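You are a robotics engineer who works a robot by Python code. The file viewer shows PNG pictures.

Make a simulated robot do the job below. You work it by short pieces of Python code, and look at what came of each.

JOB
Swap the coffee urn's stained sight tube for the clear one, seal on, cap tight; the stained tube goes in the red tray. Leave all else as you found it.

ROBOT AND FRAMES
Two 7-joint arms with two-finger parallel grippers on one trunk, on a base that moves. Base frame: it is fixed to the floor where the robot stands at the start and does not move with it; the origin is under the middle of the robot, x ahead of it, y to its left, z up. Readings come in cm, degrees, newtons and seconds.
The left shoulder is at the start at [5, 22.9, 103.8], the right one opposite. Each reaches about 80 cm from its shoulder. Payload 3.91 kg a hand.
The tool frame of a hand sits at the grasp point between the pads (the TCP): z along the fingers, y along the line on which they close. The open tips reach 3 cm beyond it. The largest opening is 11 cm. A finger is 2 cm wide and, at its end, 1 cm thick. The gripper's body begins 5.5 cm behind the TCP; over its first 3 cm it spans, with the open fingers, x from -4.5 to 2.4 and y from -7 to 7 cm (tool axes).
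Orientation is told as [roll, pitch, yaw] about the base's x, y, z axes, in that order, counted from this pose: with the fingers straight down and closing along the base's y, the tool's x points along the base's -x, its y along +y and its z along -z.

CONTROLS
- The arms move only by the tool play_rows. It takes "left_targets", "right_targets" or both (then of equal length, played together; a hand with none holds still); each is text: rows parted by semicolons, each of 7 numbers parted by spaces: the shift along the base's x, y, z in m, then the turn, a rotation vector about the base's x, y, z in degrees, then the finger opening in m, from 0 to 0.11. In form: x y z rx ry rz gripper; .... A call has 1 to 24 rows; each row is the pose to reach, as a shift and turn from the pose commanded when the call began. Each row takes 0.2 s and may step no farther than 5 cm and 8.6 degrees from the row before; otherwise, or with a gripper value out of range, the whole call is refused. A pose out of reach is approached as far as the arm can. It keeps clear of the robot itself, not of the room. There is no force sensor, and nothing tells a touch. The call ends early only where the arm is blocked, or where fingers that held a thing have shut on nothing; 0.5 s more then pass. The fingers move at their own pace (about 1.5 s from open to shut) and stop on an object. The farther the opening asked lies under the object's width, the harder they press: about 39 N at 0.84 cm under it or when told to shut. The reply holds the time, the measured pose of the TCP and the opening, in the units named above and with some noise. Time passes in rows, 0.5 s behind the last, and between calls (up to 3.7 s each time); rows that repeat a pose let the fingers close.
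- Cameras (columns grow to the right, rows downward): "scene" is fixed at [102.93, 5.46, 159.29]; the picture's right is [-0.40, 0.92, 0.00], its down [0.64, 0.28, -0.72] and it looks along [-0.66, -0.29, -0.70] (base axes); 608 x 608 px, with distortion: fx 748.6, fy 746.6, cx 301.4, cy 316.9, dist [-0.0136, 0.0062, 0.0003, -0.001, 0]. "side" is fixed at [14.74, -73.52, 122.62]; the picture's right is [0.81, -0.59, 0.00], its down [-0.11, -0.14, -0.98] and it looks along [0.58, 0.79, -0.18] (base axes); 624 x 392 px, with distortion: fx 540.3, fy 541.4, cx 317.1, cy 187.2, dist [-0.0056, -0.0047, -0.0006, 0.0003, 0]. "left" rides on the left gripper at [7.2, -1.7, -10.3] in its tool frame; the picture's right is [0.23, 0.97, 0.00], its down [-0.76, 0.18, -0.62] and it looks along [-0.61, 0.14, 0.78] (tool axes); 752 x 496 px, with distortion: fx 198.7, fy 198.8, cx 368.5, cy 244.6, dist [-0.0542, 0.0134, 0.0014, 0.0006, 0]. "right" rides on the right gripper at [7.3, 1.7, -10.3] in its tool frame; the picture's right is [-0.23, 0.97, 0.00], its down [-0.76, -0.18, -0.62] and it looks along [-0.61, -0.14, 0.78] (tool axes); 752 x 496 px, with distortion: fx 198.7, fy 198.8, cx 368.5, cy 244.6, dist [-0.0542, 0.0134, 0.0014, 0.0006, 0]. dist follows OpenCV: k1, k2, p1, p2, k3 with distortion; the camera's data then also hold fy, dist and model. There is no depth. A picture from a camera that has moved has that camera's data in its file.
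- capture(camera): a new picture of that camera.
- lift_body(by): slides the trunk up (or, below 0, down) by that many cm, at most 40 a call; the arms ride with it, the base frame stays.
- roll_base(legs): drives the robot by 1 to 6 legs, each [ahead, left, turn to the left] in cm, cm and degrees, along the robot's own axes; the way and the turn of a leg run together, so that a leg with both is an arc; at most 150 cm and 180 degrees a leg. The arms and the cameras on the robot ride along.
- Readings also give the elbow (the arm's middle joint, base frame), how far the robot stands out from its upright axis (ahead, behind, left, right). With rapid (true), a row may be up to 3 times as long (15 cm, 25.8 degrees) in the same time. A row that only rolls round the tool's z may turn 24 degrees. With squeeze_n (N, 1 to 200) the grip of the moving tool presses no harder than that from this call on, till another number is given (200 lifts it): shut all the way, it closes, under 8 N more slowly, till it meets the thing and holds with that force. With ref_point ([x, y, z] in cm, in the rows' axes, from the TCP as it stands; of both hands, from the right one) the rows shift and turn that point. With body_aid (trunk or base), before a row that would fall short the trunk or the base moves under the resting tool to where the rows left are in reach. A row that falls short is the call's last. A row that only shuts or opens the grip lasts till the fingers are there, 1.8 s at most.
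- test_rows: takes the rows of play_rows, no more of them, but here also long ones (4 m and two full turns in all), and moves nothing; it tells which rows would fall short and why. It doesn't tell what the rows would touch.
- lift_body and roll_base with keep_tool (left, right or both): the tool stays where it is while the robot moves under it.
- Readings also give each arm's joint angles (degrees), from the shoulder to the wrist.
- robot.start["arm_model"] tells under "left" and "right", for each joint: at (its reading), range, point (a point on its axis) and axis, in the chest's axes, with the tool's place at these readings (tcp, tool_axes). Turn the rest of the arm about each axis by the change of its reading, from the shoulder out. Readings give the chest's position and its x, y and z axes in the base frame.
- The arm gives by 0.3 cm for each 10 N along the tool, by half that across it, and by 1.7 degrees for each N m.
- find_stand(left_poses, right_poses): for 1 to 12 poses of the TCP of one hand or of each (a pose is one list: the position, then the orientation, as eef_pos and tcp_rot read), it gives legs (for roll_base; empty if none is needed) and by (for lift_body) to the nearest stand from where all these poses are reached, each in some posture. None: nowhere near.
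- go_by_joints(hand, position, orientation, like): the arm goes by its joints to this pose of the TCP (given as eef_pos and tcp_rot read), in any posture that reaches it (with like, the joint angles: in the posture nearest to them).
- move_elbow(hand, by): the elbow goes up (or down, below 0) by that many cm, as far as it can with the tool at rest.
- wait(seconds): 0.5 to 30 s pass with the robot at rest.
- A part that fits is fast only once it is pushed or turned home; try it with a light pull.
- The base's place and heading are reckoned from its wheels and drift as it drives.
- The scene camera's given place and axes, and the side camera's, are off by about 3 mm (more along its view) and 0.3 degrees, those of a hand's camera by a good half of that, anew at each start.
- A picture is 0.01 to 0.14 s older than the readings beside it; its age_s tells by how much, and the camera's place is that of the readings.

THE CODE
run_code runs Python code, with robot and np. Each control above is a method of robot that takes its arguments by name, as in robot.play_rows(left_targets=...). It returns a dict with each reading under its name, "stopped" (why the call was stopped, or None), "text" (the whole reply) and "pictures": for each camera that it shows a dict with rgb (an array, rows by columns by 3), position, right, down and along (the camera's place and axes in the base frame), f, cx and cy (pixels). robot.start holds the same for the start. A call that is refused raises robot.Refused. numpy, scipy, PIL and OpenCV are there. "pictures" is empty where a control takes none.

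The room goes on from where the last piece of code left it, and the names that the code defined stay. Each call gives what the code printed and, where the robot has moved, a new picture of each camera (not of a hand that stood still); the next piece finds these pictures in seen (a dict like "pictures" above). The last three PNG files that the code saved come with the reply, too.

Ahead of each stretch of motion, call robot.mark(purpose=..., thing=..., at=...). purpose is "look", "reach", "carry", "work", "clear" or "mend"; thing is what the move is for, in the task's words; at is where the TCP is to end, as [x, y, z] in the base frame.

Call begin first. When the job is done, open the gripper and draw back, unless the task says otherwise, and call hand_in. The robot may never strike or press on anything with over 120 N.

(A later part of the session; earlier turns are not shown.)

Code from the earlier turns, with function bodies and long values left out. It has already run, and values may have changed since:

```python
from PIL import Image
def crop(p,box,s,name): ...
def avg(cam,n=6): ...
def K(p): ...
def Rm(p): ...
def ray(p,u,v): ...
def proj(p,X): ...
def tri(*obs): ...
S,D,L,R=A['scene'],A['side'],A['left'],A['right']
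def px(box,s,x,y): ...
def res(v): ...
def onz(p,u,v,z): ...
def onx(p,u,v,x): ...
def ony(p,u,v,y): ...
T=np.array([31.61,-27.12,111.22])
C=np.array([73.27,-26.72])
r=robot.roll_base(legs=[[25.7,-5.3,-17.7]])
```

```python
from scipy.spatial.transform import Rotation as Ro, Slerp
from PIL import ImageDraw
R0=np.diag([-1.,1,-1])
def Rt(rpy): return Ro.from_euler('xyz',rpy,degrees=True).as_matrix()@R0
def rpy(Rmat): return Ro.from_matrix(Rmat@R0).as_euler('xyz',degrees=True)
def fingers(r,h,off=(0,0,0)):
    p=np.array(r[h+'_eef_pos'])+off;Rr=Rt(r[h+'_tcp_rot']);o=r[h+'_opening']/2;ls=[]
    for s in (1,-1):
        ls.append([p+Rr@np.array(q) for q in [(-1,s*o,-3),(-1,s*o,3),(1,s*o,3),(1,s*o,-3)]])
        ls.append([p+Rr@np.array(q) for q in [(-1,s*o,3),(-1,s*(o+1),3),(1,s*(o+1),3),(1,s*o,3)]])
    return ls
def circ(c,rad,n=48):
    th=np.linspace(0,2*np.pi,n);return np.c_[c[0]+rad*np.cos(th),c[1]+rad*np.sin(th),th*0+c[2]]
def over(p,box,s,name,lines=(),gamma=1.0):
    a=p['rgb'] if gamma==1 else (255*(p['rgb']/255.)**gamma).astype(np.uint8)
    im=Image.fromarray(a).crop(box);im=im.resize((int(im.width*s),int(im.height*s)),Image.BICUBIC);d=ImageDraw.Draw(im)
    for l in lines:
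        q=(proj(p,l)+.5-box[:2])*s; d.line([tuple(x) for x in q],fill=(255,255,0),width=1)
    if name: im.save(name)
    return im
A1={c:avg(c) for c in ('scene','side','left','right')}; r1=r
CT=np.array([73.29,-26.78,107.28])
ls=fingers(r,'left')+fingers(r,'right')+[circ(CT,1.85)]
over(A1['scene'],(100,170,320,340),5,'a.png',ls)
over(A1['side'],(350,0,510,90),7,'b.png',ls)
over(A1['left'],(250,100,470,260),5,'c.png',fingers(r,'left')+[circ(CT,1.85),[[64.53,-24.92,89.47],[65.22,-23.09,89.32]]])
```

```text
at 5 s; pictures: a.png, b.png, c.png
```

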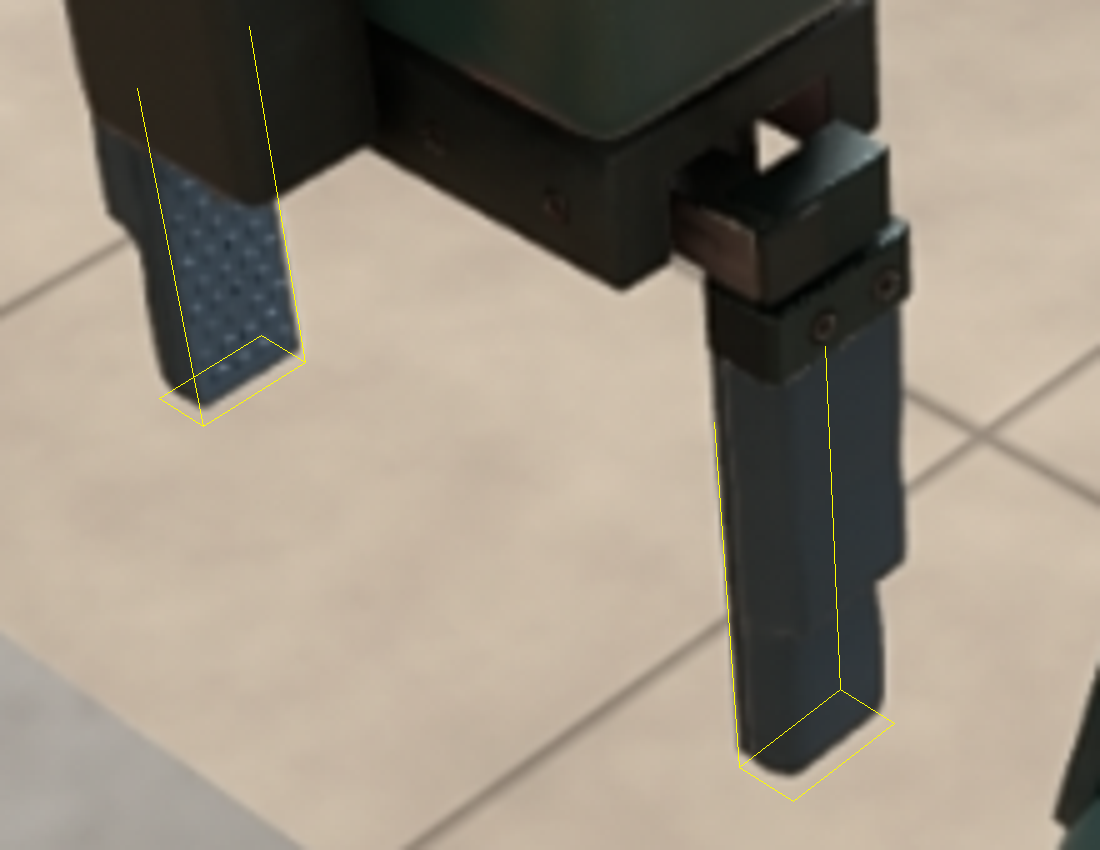

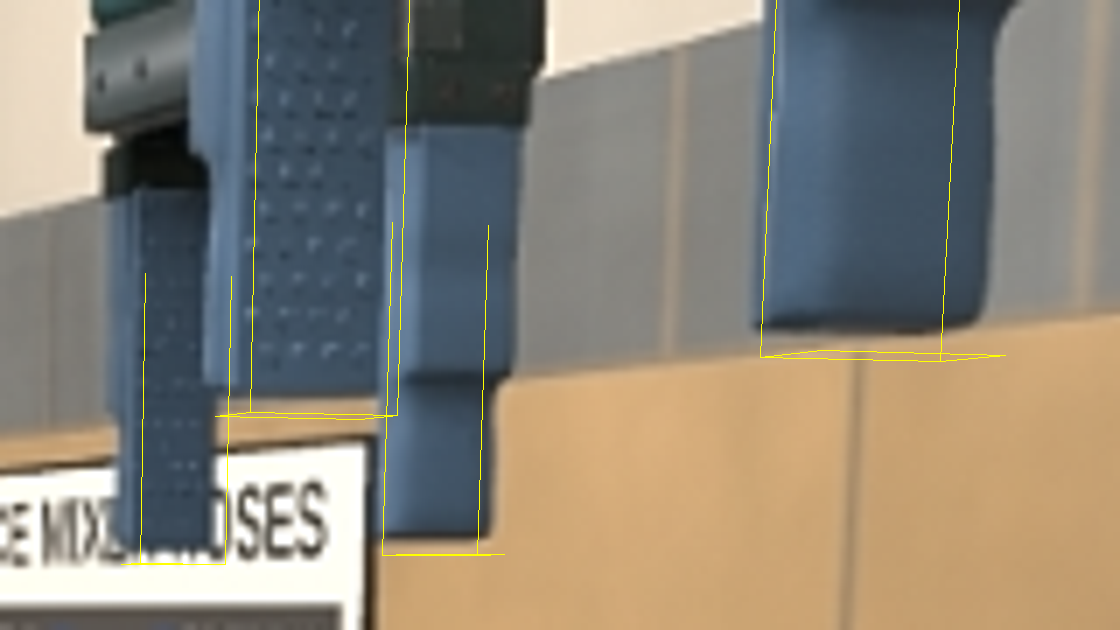

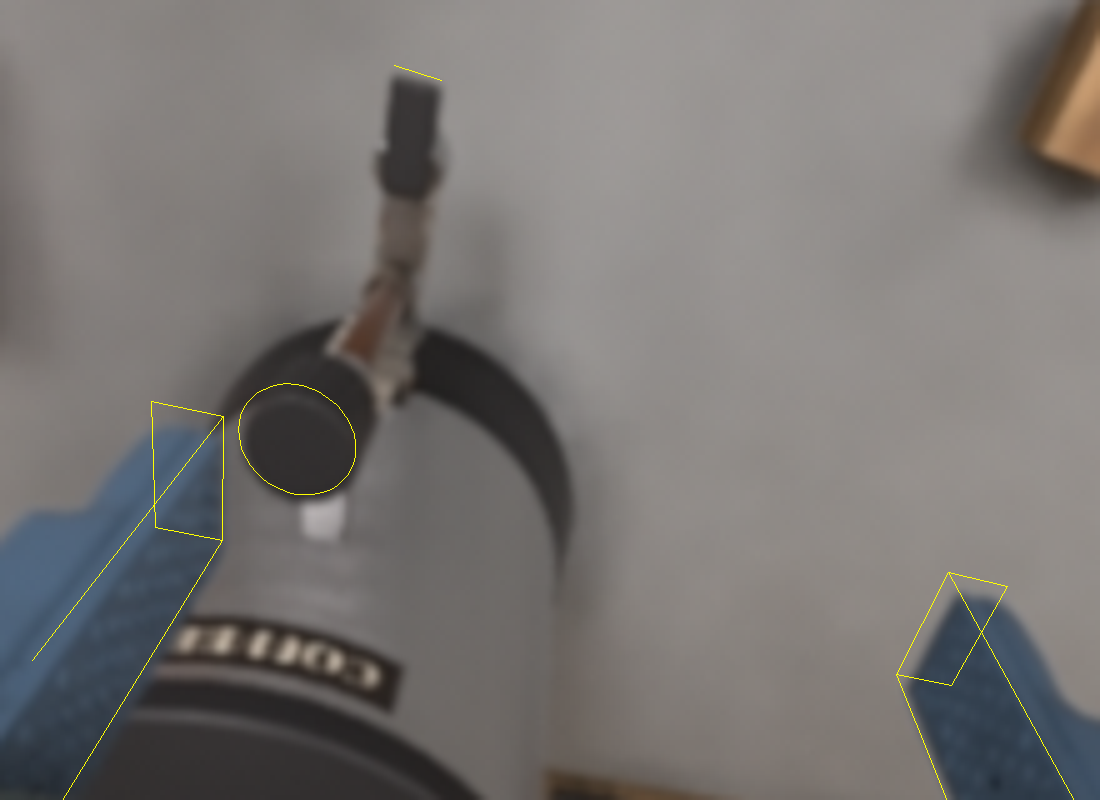

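```python
CMD={'left':[np.array([69.02,-17.06,126.8]),Rt([0,0,-17.4]),11.0],'right':[np.array([46.52,-44.39,128.12]),Rt([0.1,0,-17.4]),11.0]}
def path(h,wps,v=3.5,w=7.5,ease=True):
    """wps: list of (pos,R,open) -> list of poses, evenly paced with eased ends"""
    pts=[tuple(CMD[h])]
    for p,Rr,o in wps:
        q=pts[-1];pts.append((q[0] if p is None else np.array(p,float),q[1] if Rr is None else Rr,q[2] if o is None else o))
    cost=[max(np.linalg.norm(b[0]-a[0])/v,np.degrees(Ro.from_matrix(b[1]@a[1].T).magnitude())/w,1e-6) for a,b in zip(pts,pts[1:])]
    cs=np.r_[0,np.cumsum(cost)];tot=cs[-1]
    if ease and tot>2:
        n=int(np.ceil(tot+1));wt=np.ones(n);wt[0]=wt[-1]=.5
    else:
        n=max(1,int(np.ceil(tot-1e-6)));wt=np.ones(n)
    ss=np.cumsum(wt)/wt.sum()*tot;out=[]
    for s in ss:
        i=min(np.searchsorted(cs,s-1e-9)-1,len(cost)-1);i=max(i,0);f=min(1,(s-cs[i])/cost[i]);a,b=pts[i],pts[i+1]
        rv=Ro.from_matrix(b[1]@a[1].T).as_rotvec()
        out.append((a[0]+(b[0]-a[0])*f,Ro.from_rotvec(rv*f).as_matrix()@a[1],a[2]+(b[2]-a[2])*f))
    return out
def rows(h,poses):
    p0,Rc,_=CMD[h];t=[];prev=np.zeros(3)
    for p,Rr,o in poses:
        rv=Ro.from_matrix(Rr@Rc.T).as_rotvec(degrees=True);n=np.linalg.norm(rv)
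        if n>1e-6:
            alt=rv-360*rv/n
            if np.linalg.norm(alt-prev)<np.linalg.norm(rv-prev): rv=alt
        prev=rv
        t.append(' '.join('%.5f'%x for x in [*((p-p0)/100),*rv,min(.11,max(0,o/100))]))
    return '; '.join(t)
LAST={}
def show(r,hs=('left','right')):
    print('t',r['time'],'stopped',r['stopped'],'chest z',r['chest position'][2])
    for h in hs: print(h,r[h+'_eef_pos'],r[h+'_tcp_rot'],r[h+'_opening'],'J',r[h+'_joint angles'],'elb',r[h+'_elbow'],'| cmd',CMD[h][0].round(2),rpy(CMD[h][1]).round(1))
def play(left=None,right=None,**kw):
    global r
    d={h:list(x) for h,x in (('left',left),('right',right)) if x}
    n=max(len(x) for x in d.values())
    for h in d: d[h]+= [d[h][-1]]*(n-len(d[h]))
    for i in range(0,n,24):
        r=robot.play_rows(**{h+'_targets':rows(h,d[h][i:i+24]) for h in d},**kw)
        for h in d: CMD[h]=list(d[h][i:i+24][-1])
        if r['stopped']:
            print('STOPPED',r['text']);break
    show(r,tuple(d));return r
def test(h,poses):
    k=max(1,int(np.ceil(len(poses)/24)));ps=poses[::-1][::k][::-1]
    print(robot.test_rows(**{h+'_targets':rows(h,ps)})['text'])
C=np.array([73.42,-26.85])
ps=path('left',[([C[0]-1,C[1]+1,118],Rt([0,0,-52]),6.5),([C[0],C[1],111.3],Rt([0,0,-60]),5.6)],v=3,w=6)
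test('left',ps)
robot.mark(purpose="reach",thing="sight tube's cap",at=[C[0],C[1],108.7])
play(left=ps)
A2={c:avg(c) for c in ('scene','side','left')}; r2=r
ls=fingers(r,'left')+[circ(CT,1.85)]
over(A2['scene'],(0,300,200,500),5,'a.png',ls)
over(A2['side'],(400,100,540,260),6,'b.png',ls)
over(A2['left'],(270,130,470,290),5,'c.png',ls)
```

```text
every row is in reach
t 7.2 stopped None chest z 120.68
left [73.55, -26.93, 111.24] [-0.2, -0.3, -60.0] 5.74 J [102.6, 3.0, -92.0, 62.4, -78.1, 94.4, -163.0] elb [64.8, 1.73, 127.07] | cmd [ 73.42 -26.85 111.3 ] [  0.   0. -60.]
at 7 s; pictures: scene, left, side, a.png, b.png, c.png
```

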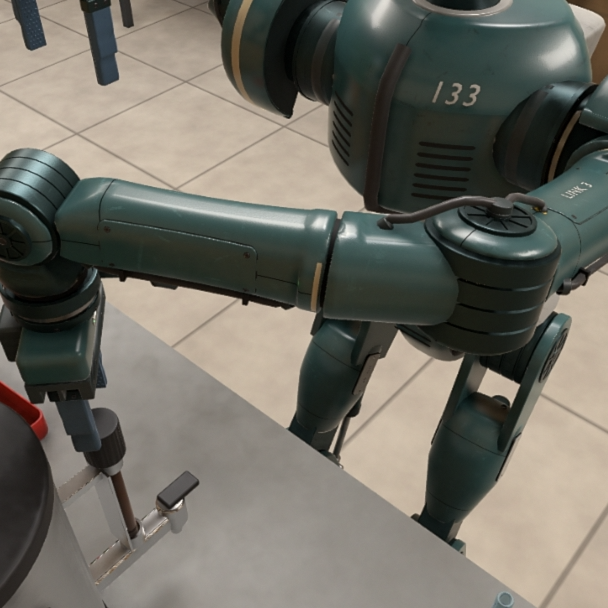

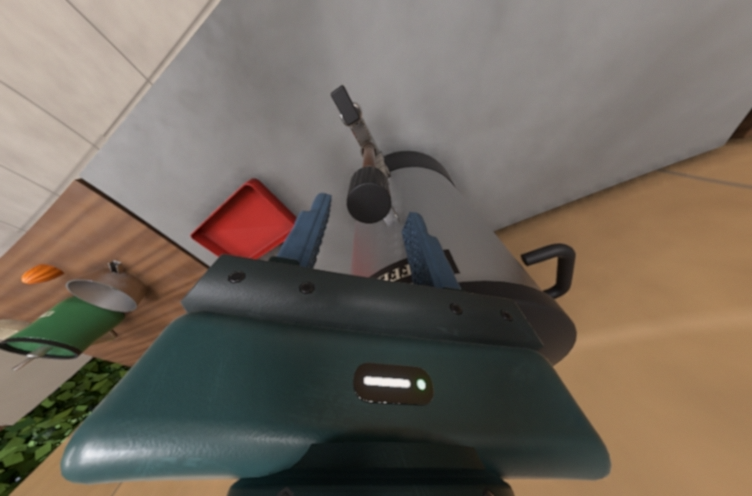

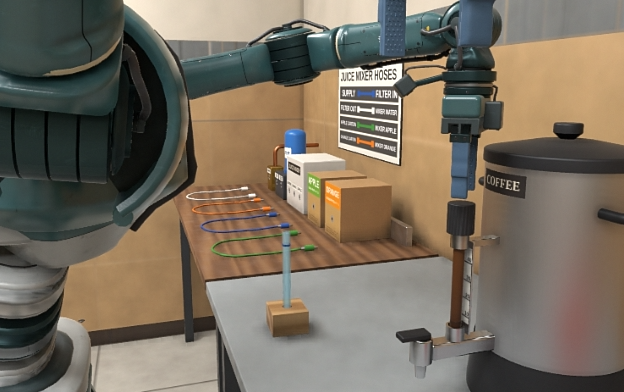

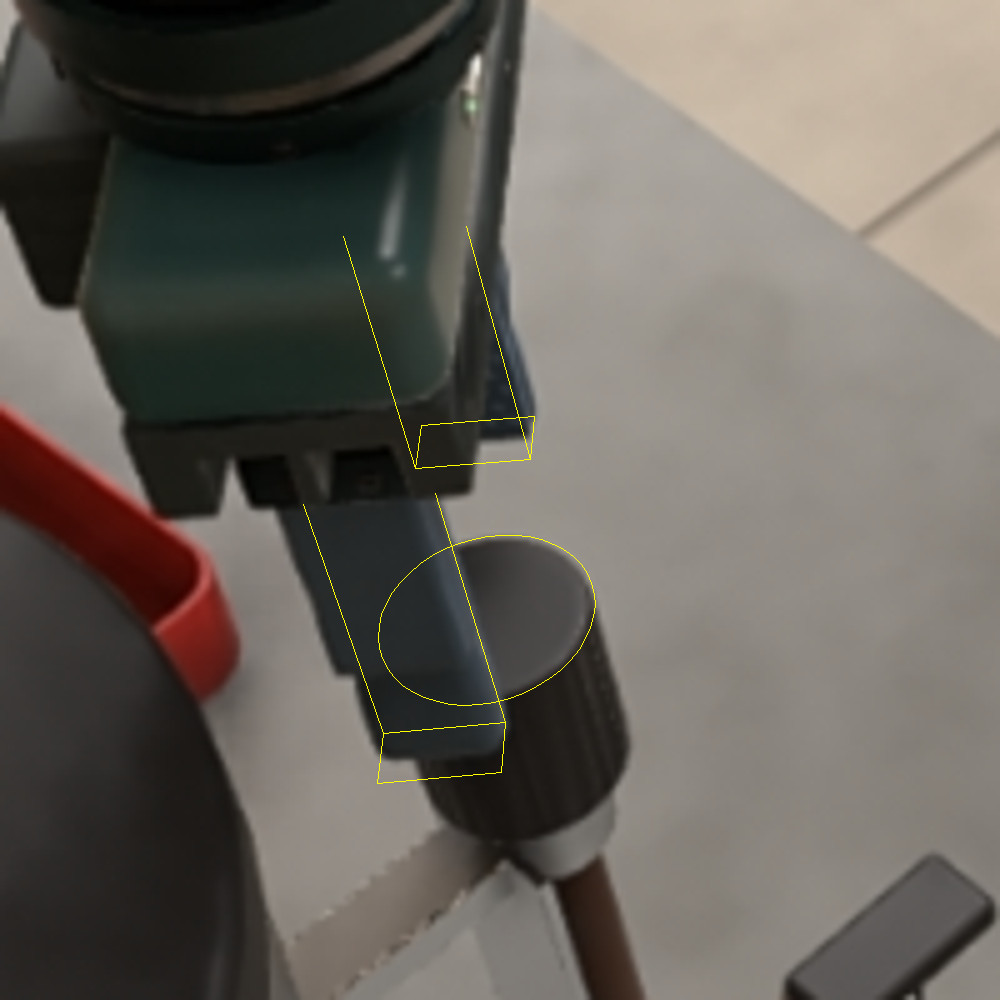

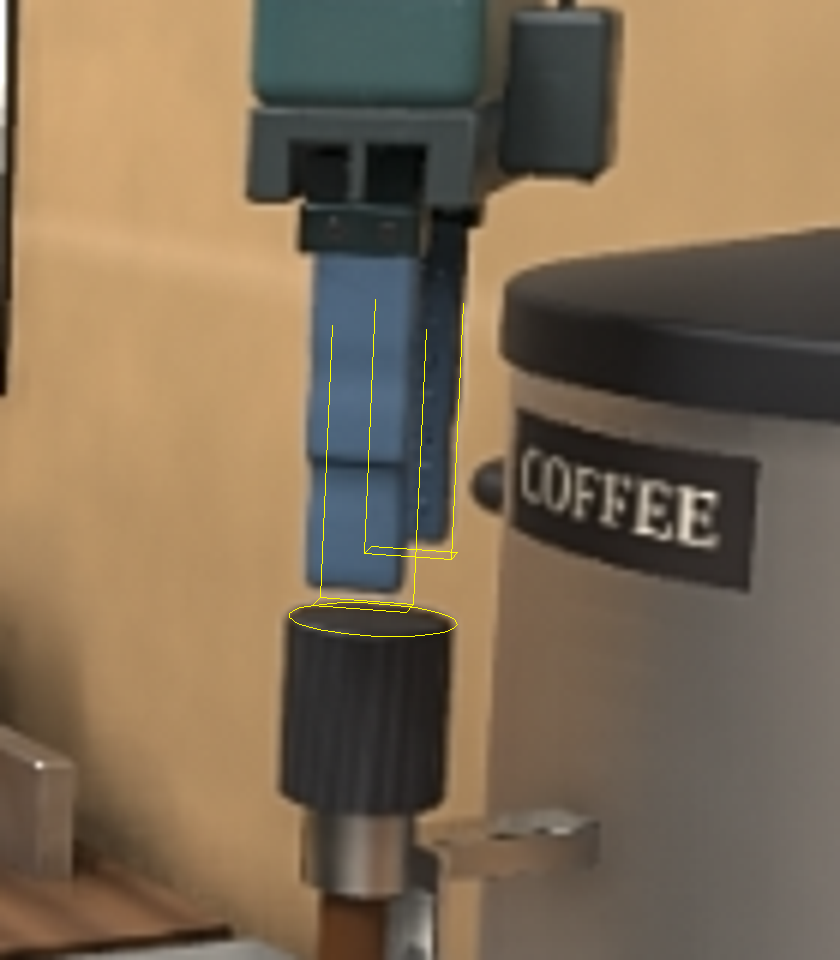

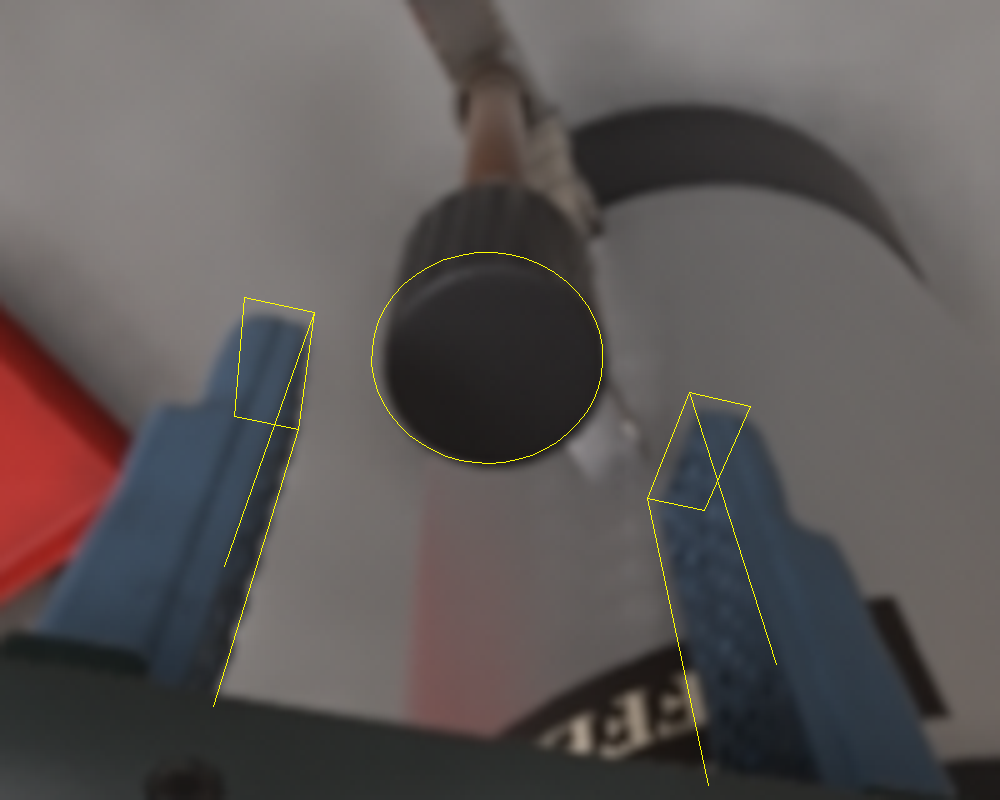

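```python
CL=np.array([73.36,-26.70])
ps=path('left',[([*CL,108.5],None,5.0)],v=1.2)
ps+=[(ps[-1][0],ps[-1][1],2.5)]
play(left=ps)
A3={c:avg(c) for c in ('scene','side','left')}; r3=r
ls=fingers(r,'left')+[circ(CT,1.8)]
over(A3['scene'],(0,300,200,500),5,'a.png',ls)
over(A3['side'],(400,100,540,260),6,'b.png',ls)
over(A3['left'],(270,130,470,290),5,'c.png',ls,gamma=.7)
print(robot.capture(camera='left').keys())
```

```text
t 8.9 stopped None chest z 120.68
left [73.48, -26.76, 108.51] [-0.1, -0.2, -60.0] 3.59 J [100.1, 4.0, -93.3, 64.8, -79.7, 91.8, -161.9] elb [65.24, 2.45, 125.92] | cmd [ 73.36 -26.7  108.5 ] [  0.   0. -60.]
dict_keys(['stopped', 'text', 'taken', 'pictures'])
at 9 s; pictures: scene, left, side, a.png, b.png, c.png
```

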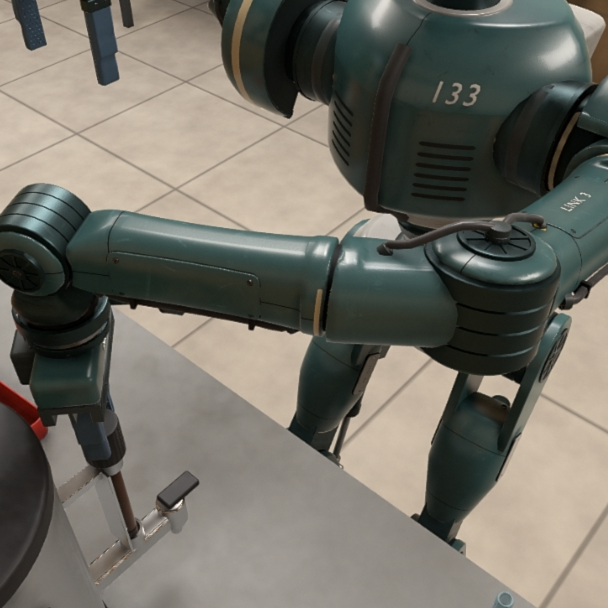

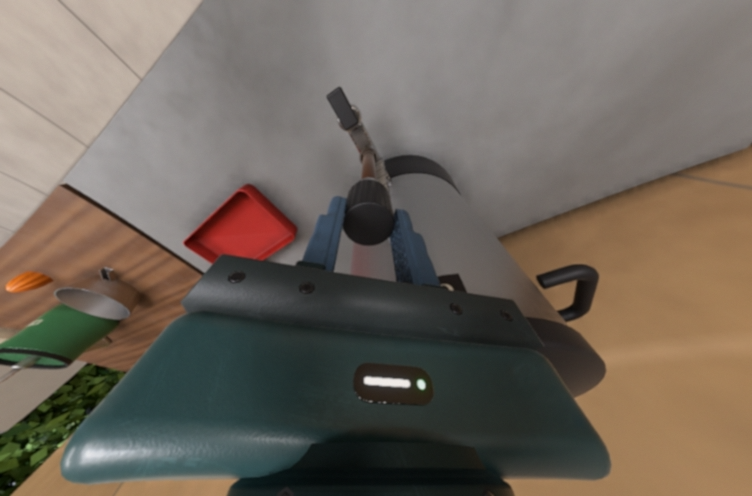

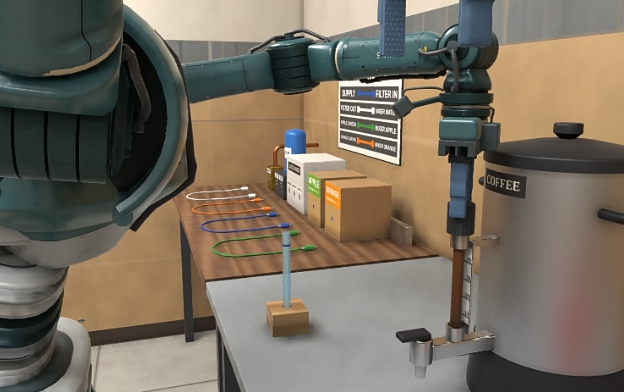

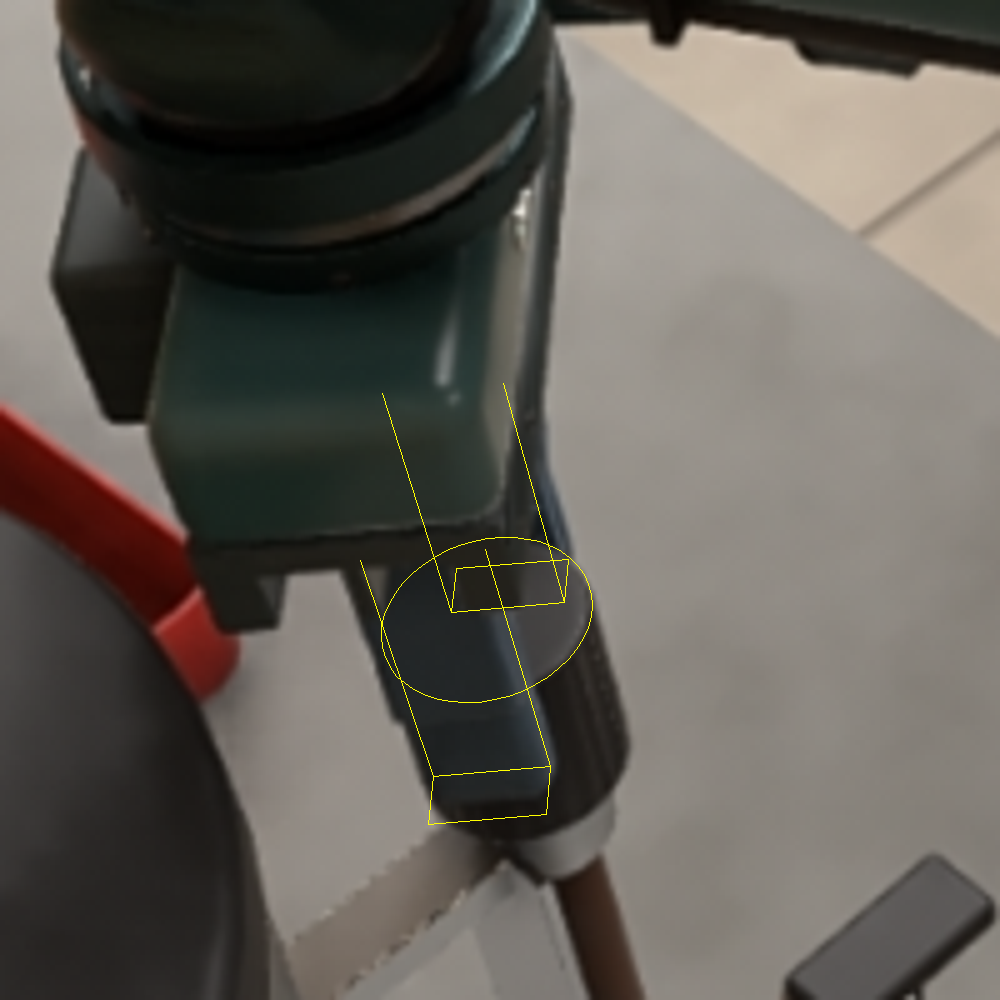

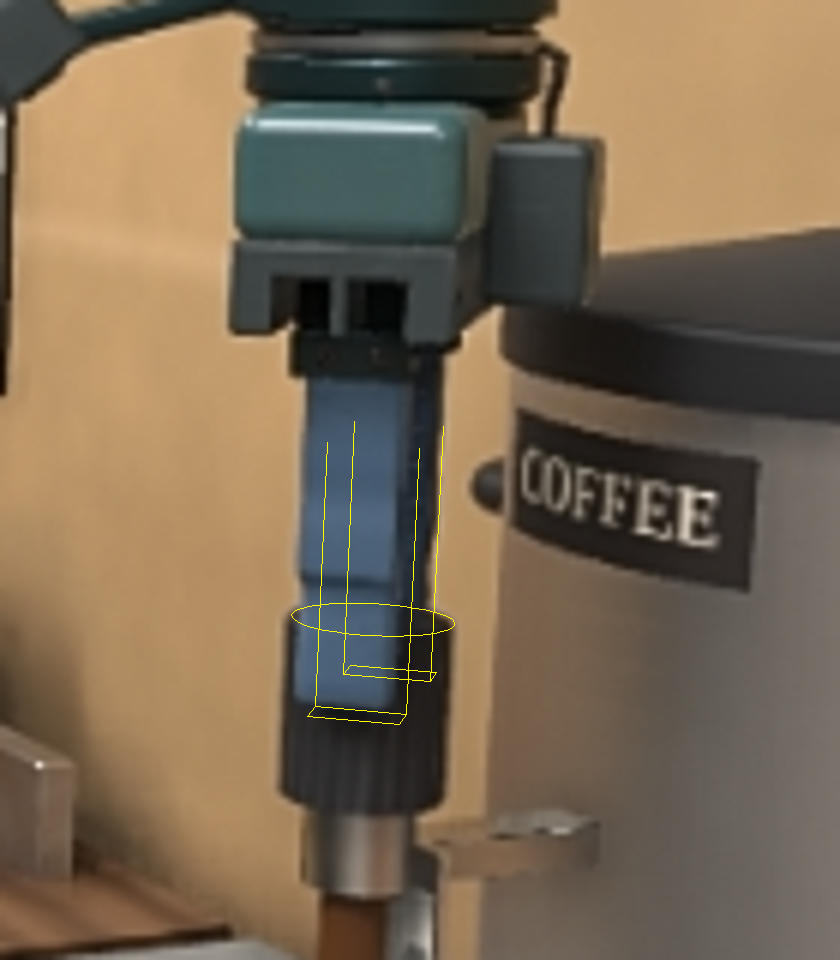

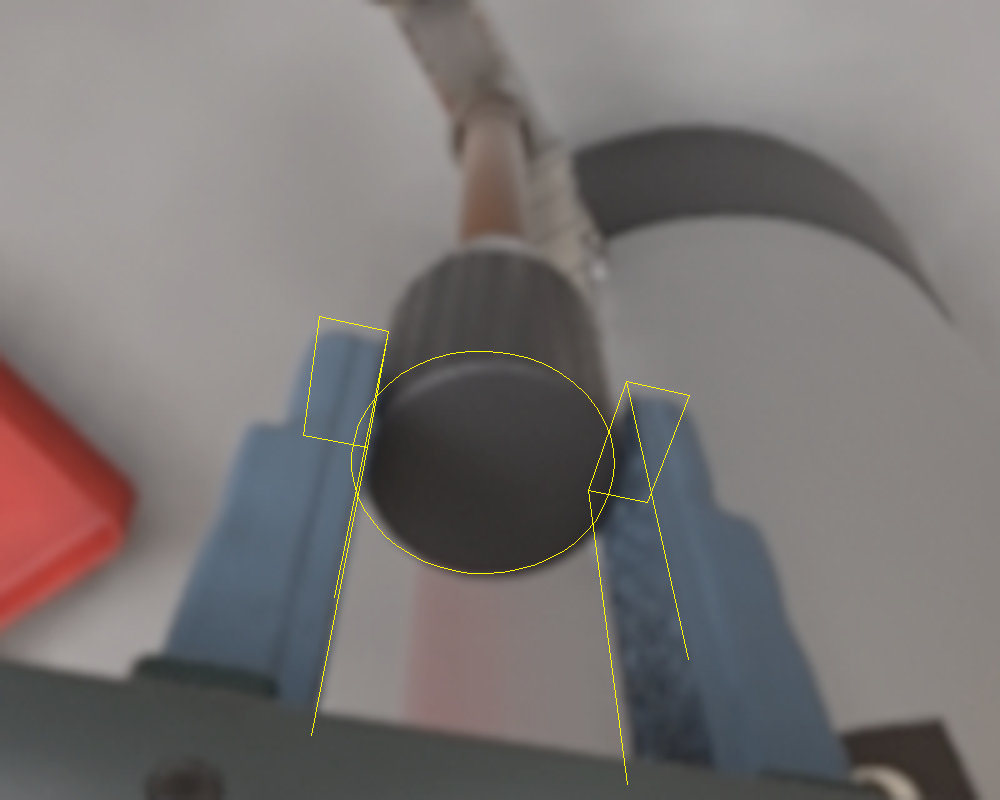

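```python
def turn(y0,y1,z0,z1,step=12,o=2.5,c=None):
    c=CL if c is None else c
    n=int(np.ceil(abs(y1-y0)/step))+1;wt=np.ones(n);wt[0]=wt[-1]=.5;f=np.cumsum(wt)/wt.sum()
    return [(np.array([*c,z0+(z1-z0)*k]),Rt([0,0,y0+(y1-y0)*k]),o) for k in f]
robot.mark(purpose="work",thing="sight tube's cap",at=[*CL,108.7])
try:
    play(left=turn(-60,100,108.5,108.65))
except robot.Refused as e:
    print(e); play(left=turn(-60,100,108.5,108.65,step=8.4))
A4={c:avg(c) for c in ('scene','side','left')}; r4=r
ls=[circ(CT,1.8)]
over(A4['scene'],(0,300,200,500),5,'a.png',ls)
over(A4['side'],(400,100,540,260),6,'b.png',ls)
over(A4['left'],(270,130,470,290),5,'c.png',ls,gamma=.7)
```

```text
t 12.3 stopped None chest z 120.8
left [73.35, -26.96, 108.58] [-0.2, 0.2, 100.3] 3.59 J [106.1, 3.1, -103.1, 64.9, -70.4, 85.8, -3.0] elb [64.57, 1.81, 128.98] | cmd [ 73.36 -26.7  108.65] [  0.   0. 100.]
at 12 s; pictures: scene, left, side, a.png, b.png, c.png
```

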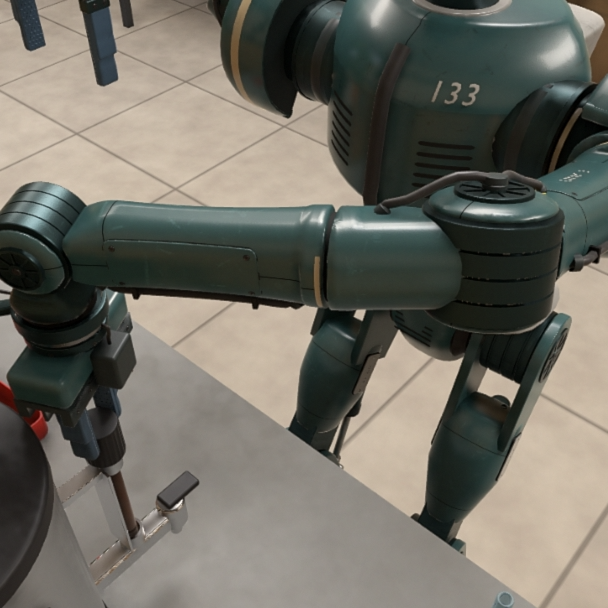

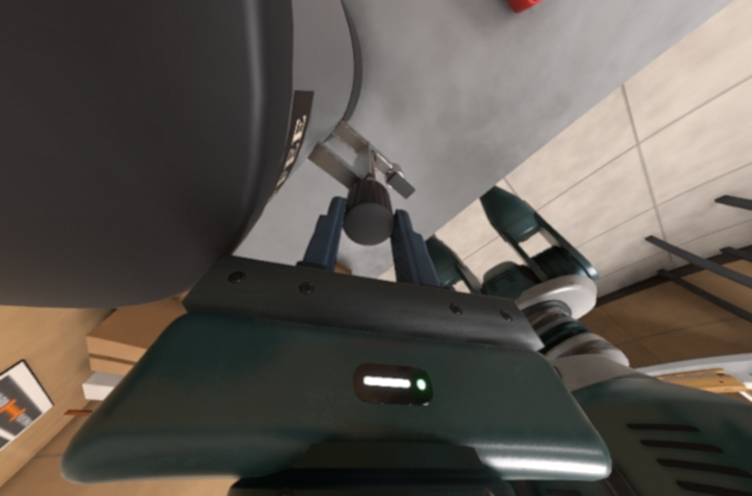

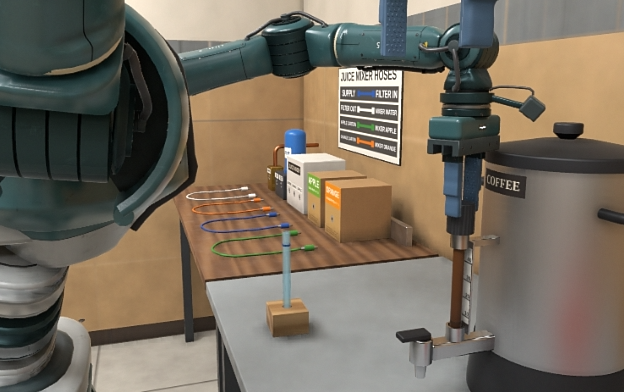

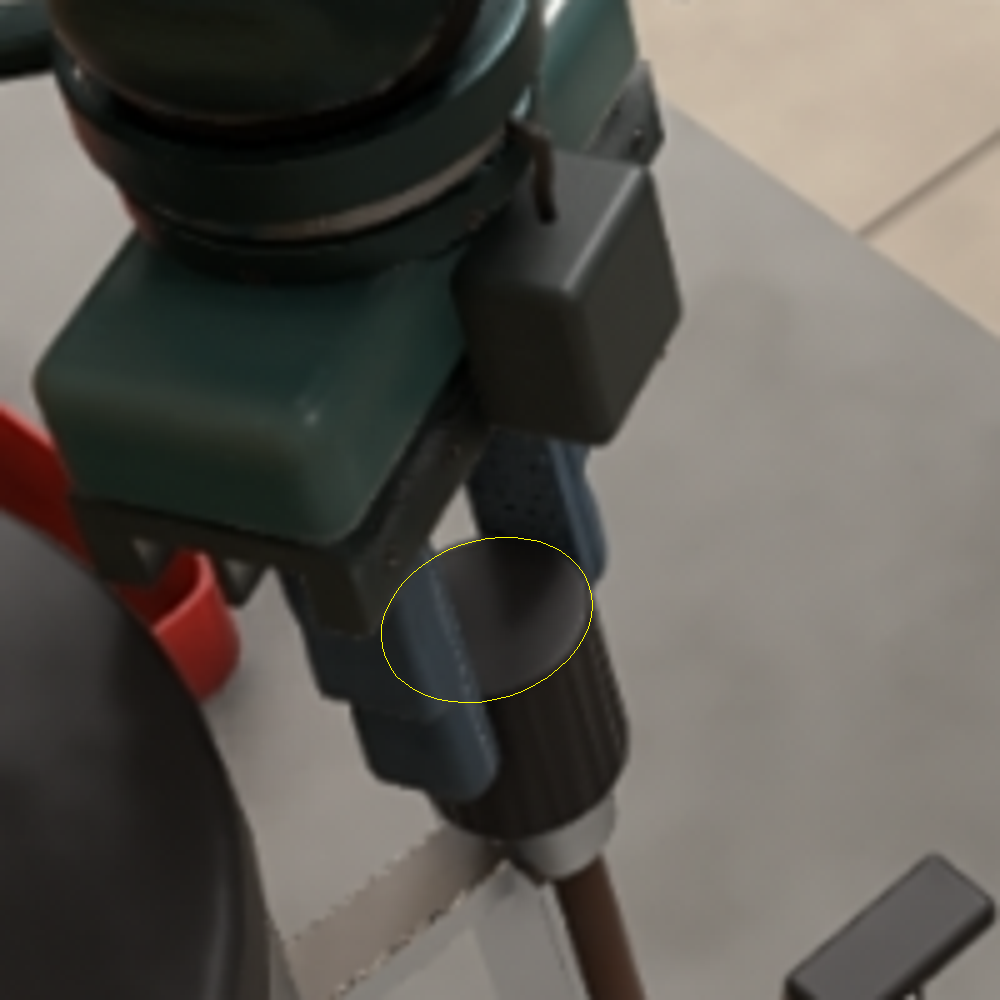

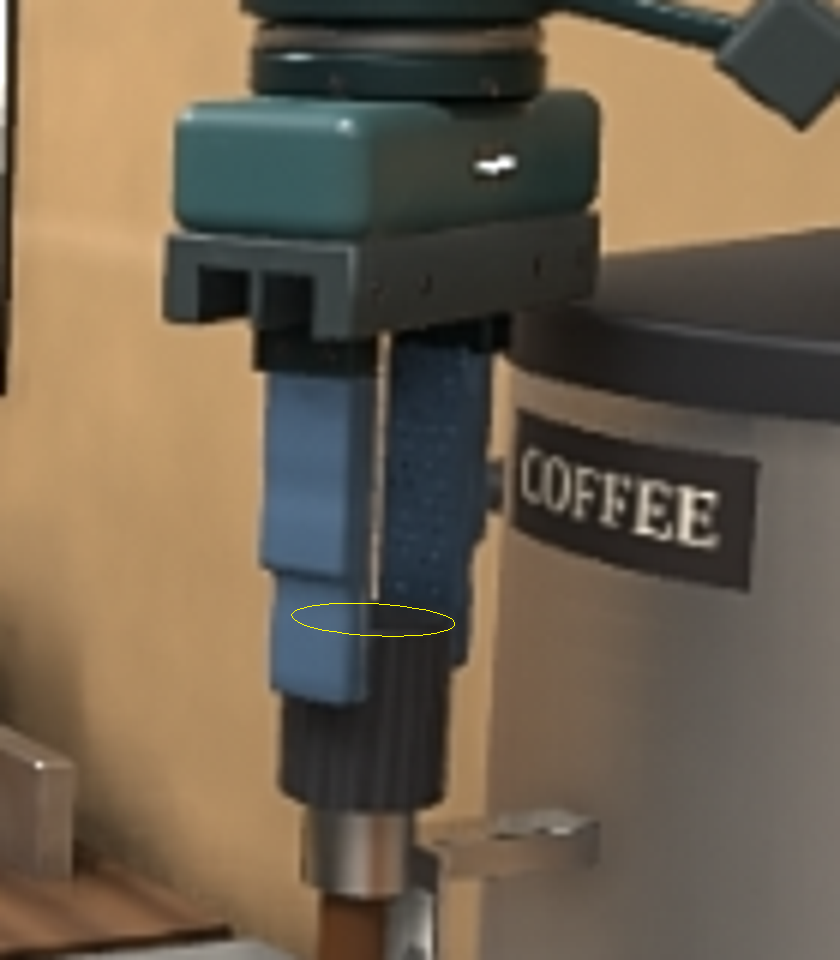

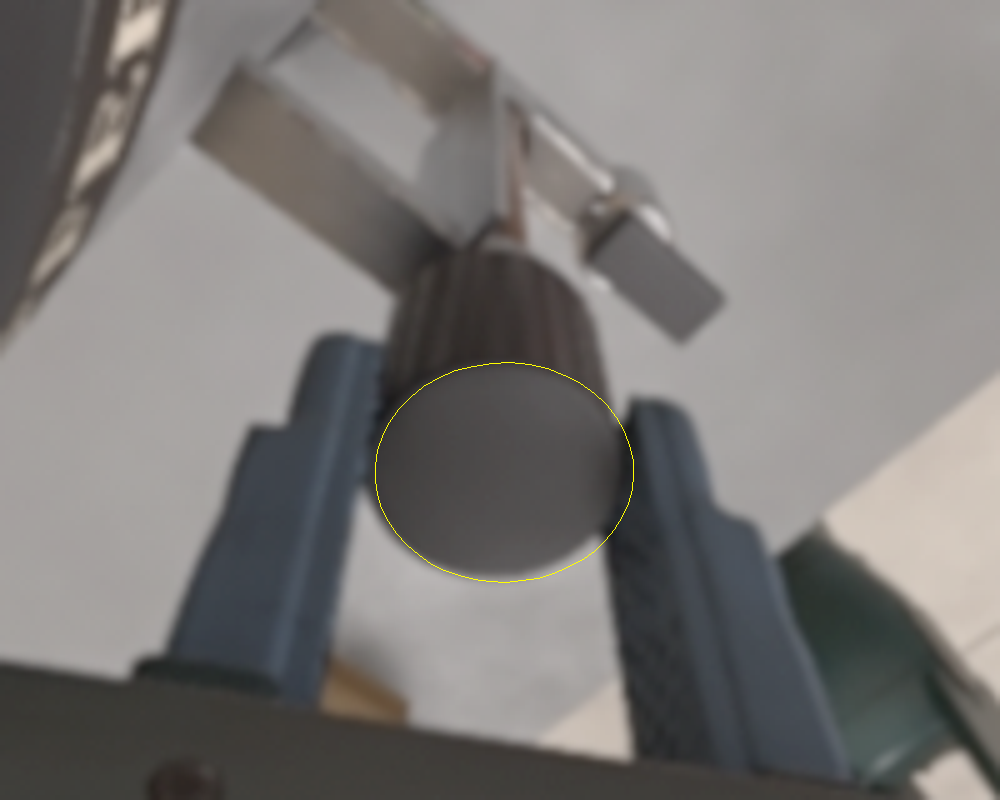

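```python
CL=np.array([73.38,-26.82])
play(left=turn(100,266,108.65,109.0))
A5={c:avg(c) for c in ('scene','side','left')}; r5=r
over(A5['scene'],(0,300,200,500),5,'a.png',ls)
over(A5['side'],(400,100,540,260),6,'b.png',ls)
over(A5['left'],(270,130,470,290),5,'c.png',ls,gamma=.7)
```

```text
t 15.6 stopped None chest z 120.72
left [73.38, -26.75, 108.61] [0.0, 0.4, -93.9] 3.59 J [116.7, -1.5, -121.8, 64.5, -51.0, 76.3, 156.8] elb [61.98, 0.59, 133.52] | cmd [ 73.38 -26.82 109.  ] [  0.   0. -94.]
at 16 s; pictures: scene, left, side, a.png, b.png, c.png
```

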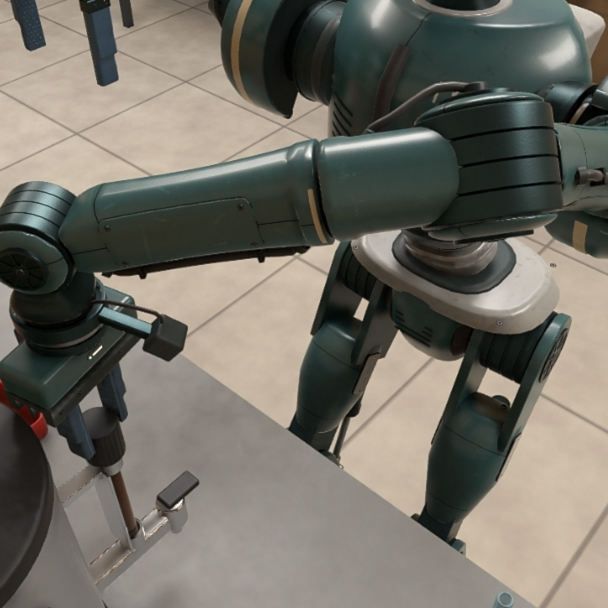

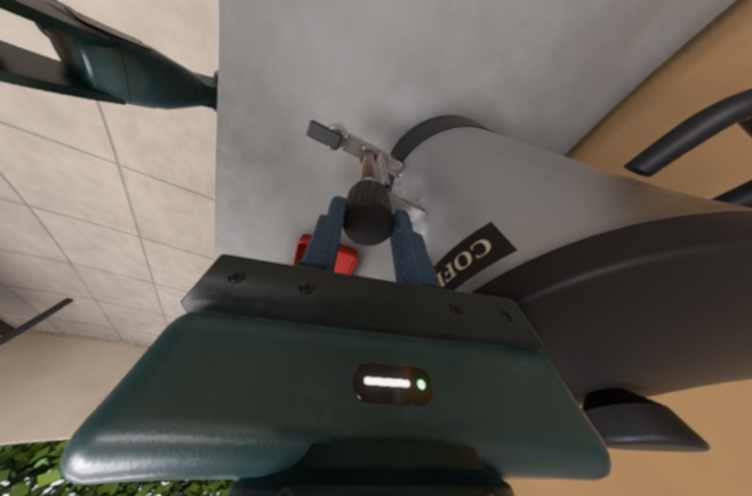

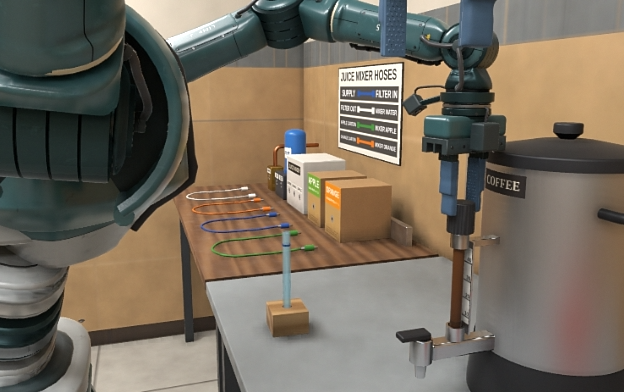

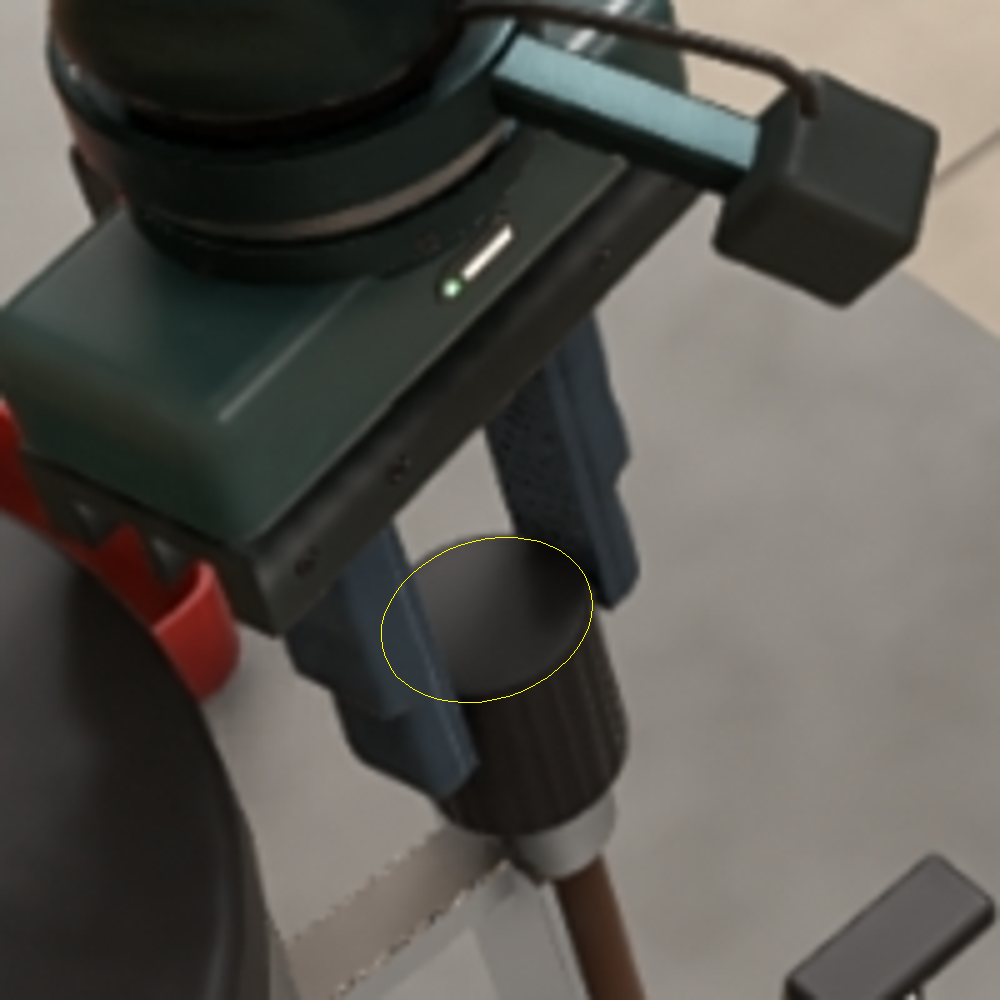

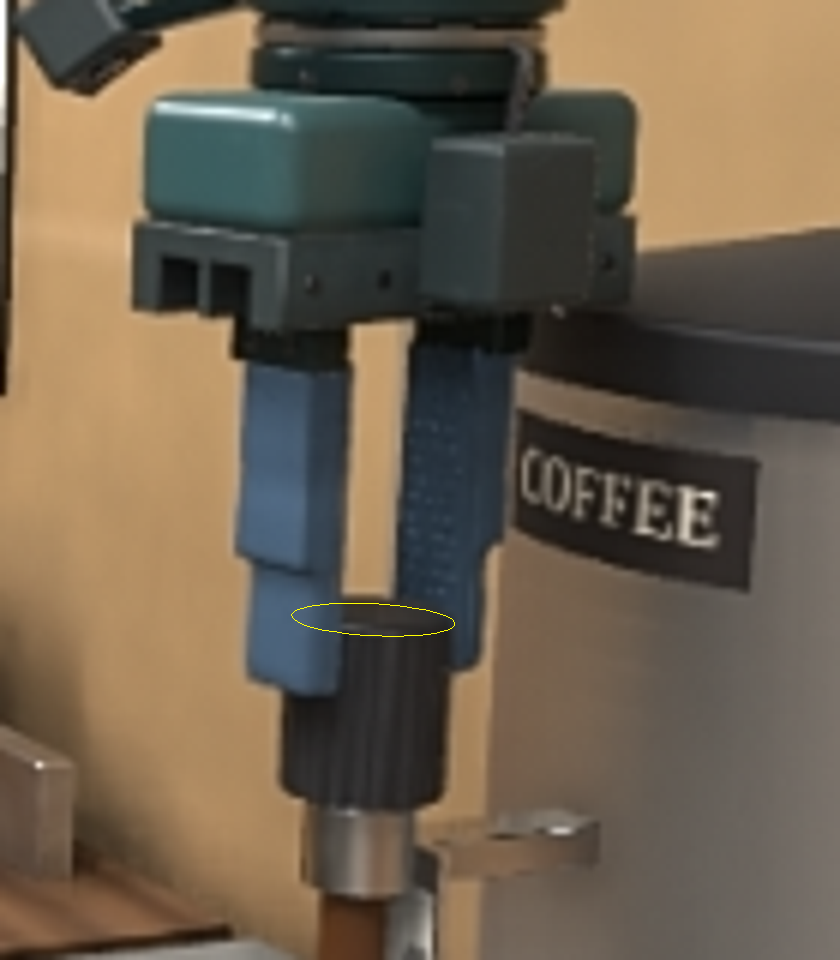

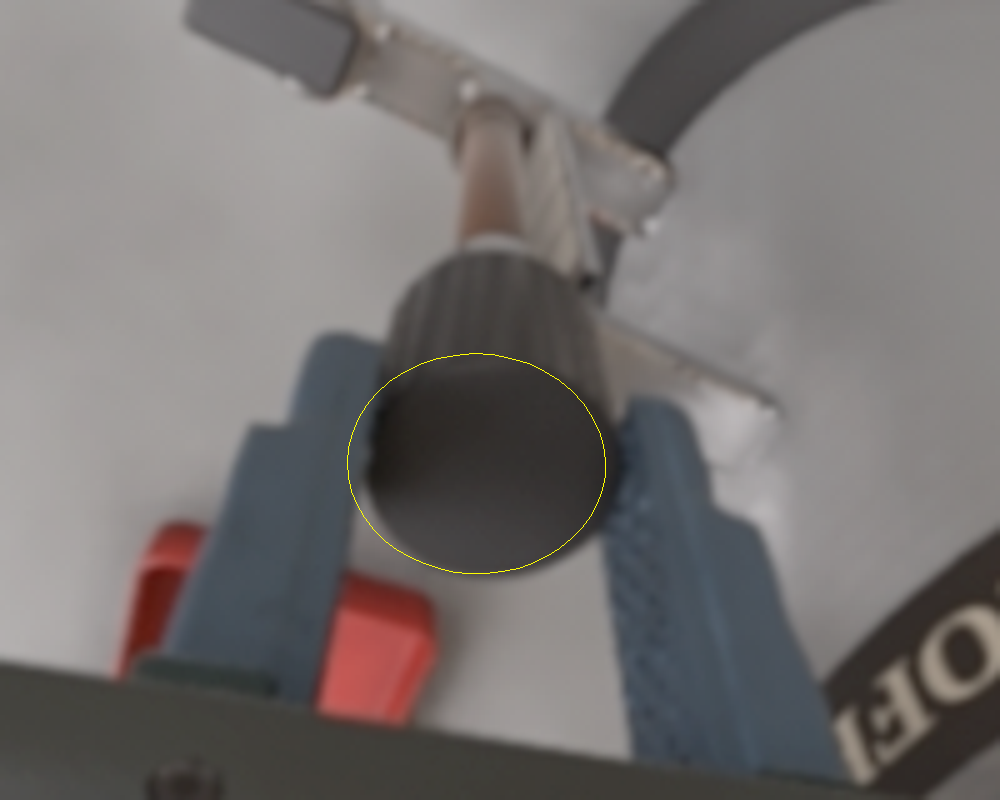

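```python
ps=[(np.array([*CL,108.65]),Rt([0,0,266]),2.5),(np.array([*CL,108.65]),Rt([0,0,266]),4.8)]
ps+=turn(266,36,108.65,108.65,step=22,o=4.8)
ps+=[(ps[-1][0],ps[-1][1],4.8),(ps[-1][0],ps[-1][1],2.5)]
play(left=ps)
zg=r['left_eef_pos'][2]
y=36;z=108.65
for y1 in (96,176,266):
    play(left=turn(y,y1,z,109.1));y=y1;z=109.1
    if r['left_eef_pos'][2]>108.97: break
print('ended at',y)
A6={c:avg(c) for c in ('scene','side','left')}; r6=r
over(A6['side'],(400,100,540,260),6,'b.png',ls)
over(A6['left'],(270,130,470,290),5,'c.png',ls,gamma=.7)
```

```text
t 19.7 stopped None chest z 120.8
left [73.31, -26.72, 108.62] [0.0, -0.2, 35.9] 3.54 J [103.2, 3.3, -98.0, 64.4, -75.2, 89.4, -66.6] elb [64.99, 1.92, 127.31] | cmd [ 73.38 -26.82 108.65] [ 0.  0. 36.]
t 21.3 stopped None chest z 120.68
left [73.35, -26.74, 108.65] [-0.1, -0.1, 96.0] 3.54 J [106.0, 2.9, -102.4, 64.4, -70.7, 86.8, -7.4] elb [64.74, 2.08, 128.87] | cmd [ 73.38 -26.82 109.1 ] [ 0.  0. 96.]
t 23.3 stopped None chest z 120.68
left [73.45, -26.83, 108.85] [0.0, -0.1, 176.3] 3.54 J [110.3, 1.6, -110.0, 64.2, -63.1, 82.6, 70.8] elb [63.99, 1.39, 130.6] | cmd [ 73.38 -26.82 109.1 ] [  0.   0. 176.]
t 25.4 stopped None chest z 120.78
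left [73.43, -26.79, 108.93] [0.1, -0.1, -93.7] 3.54 J [116.4, -1.1, -120.9, 64.6, -51.8, 76.5, 157.3] elb [62.2, 0.72, 133.47] | cmd [ 73.38 -26.82 109.1 ] [  0.   0. -94.]
ended at 266
at 25 s; pictures: scene, side, b.png, c.png
```

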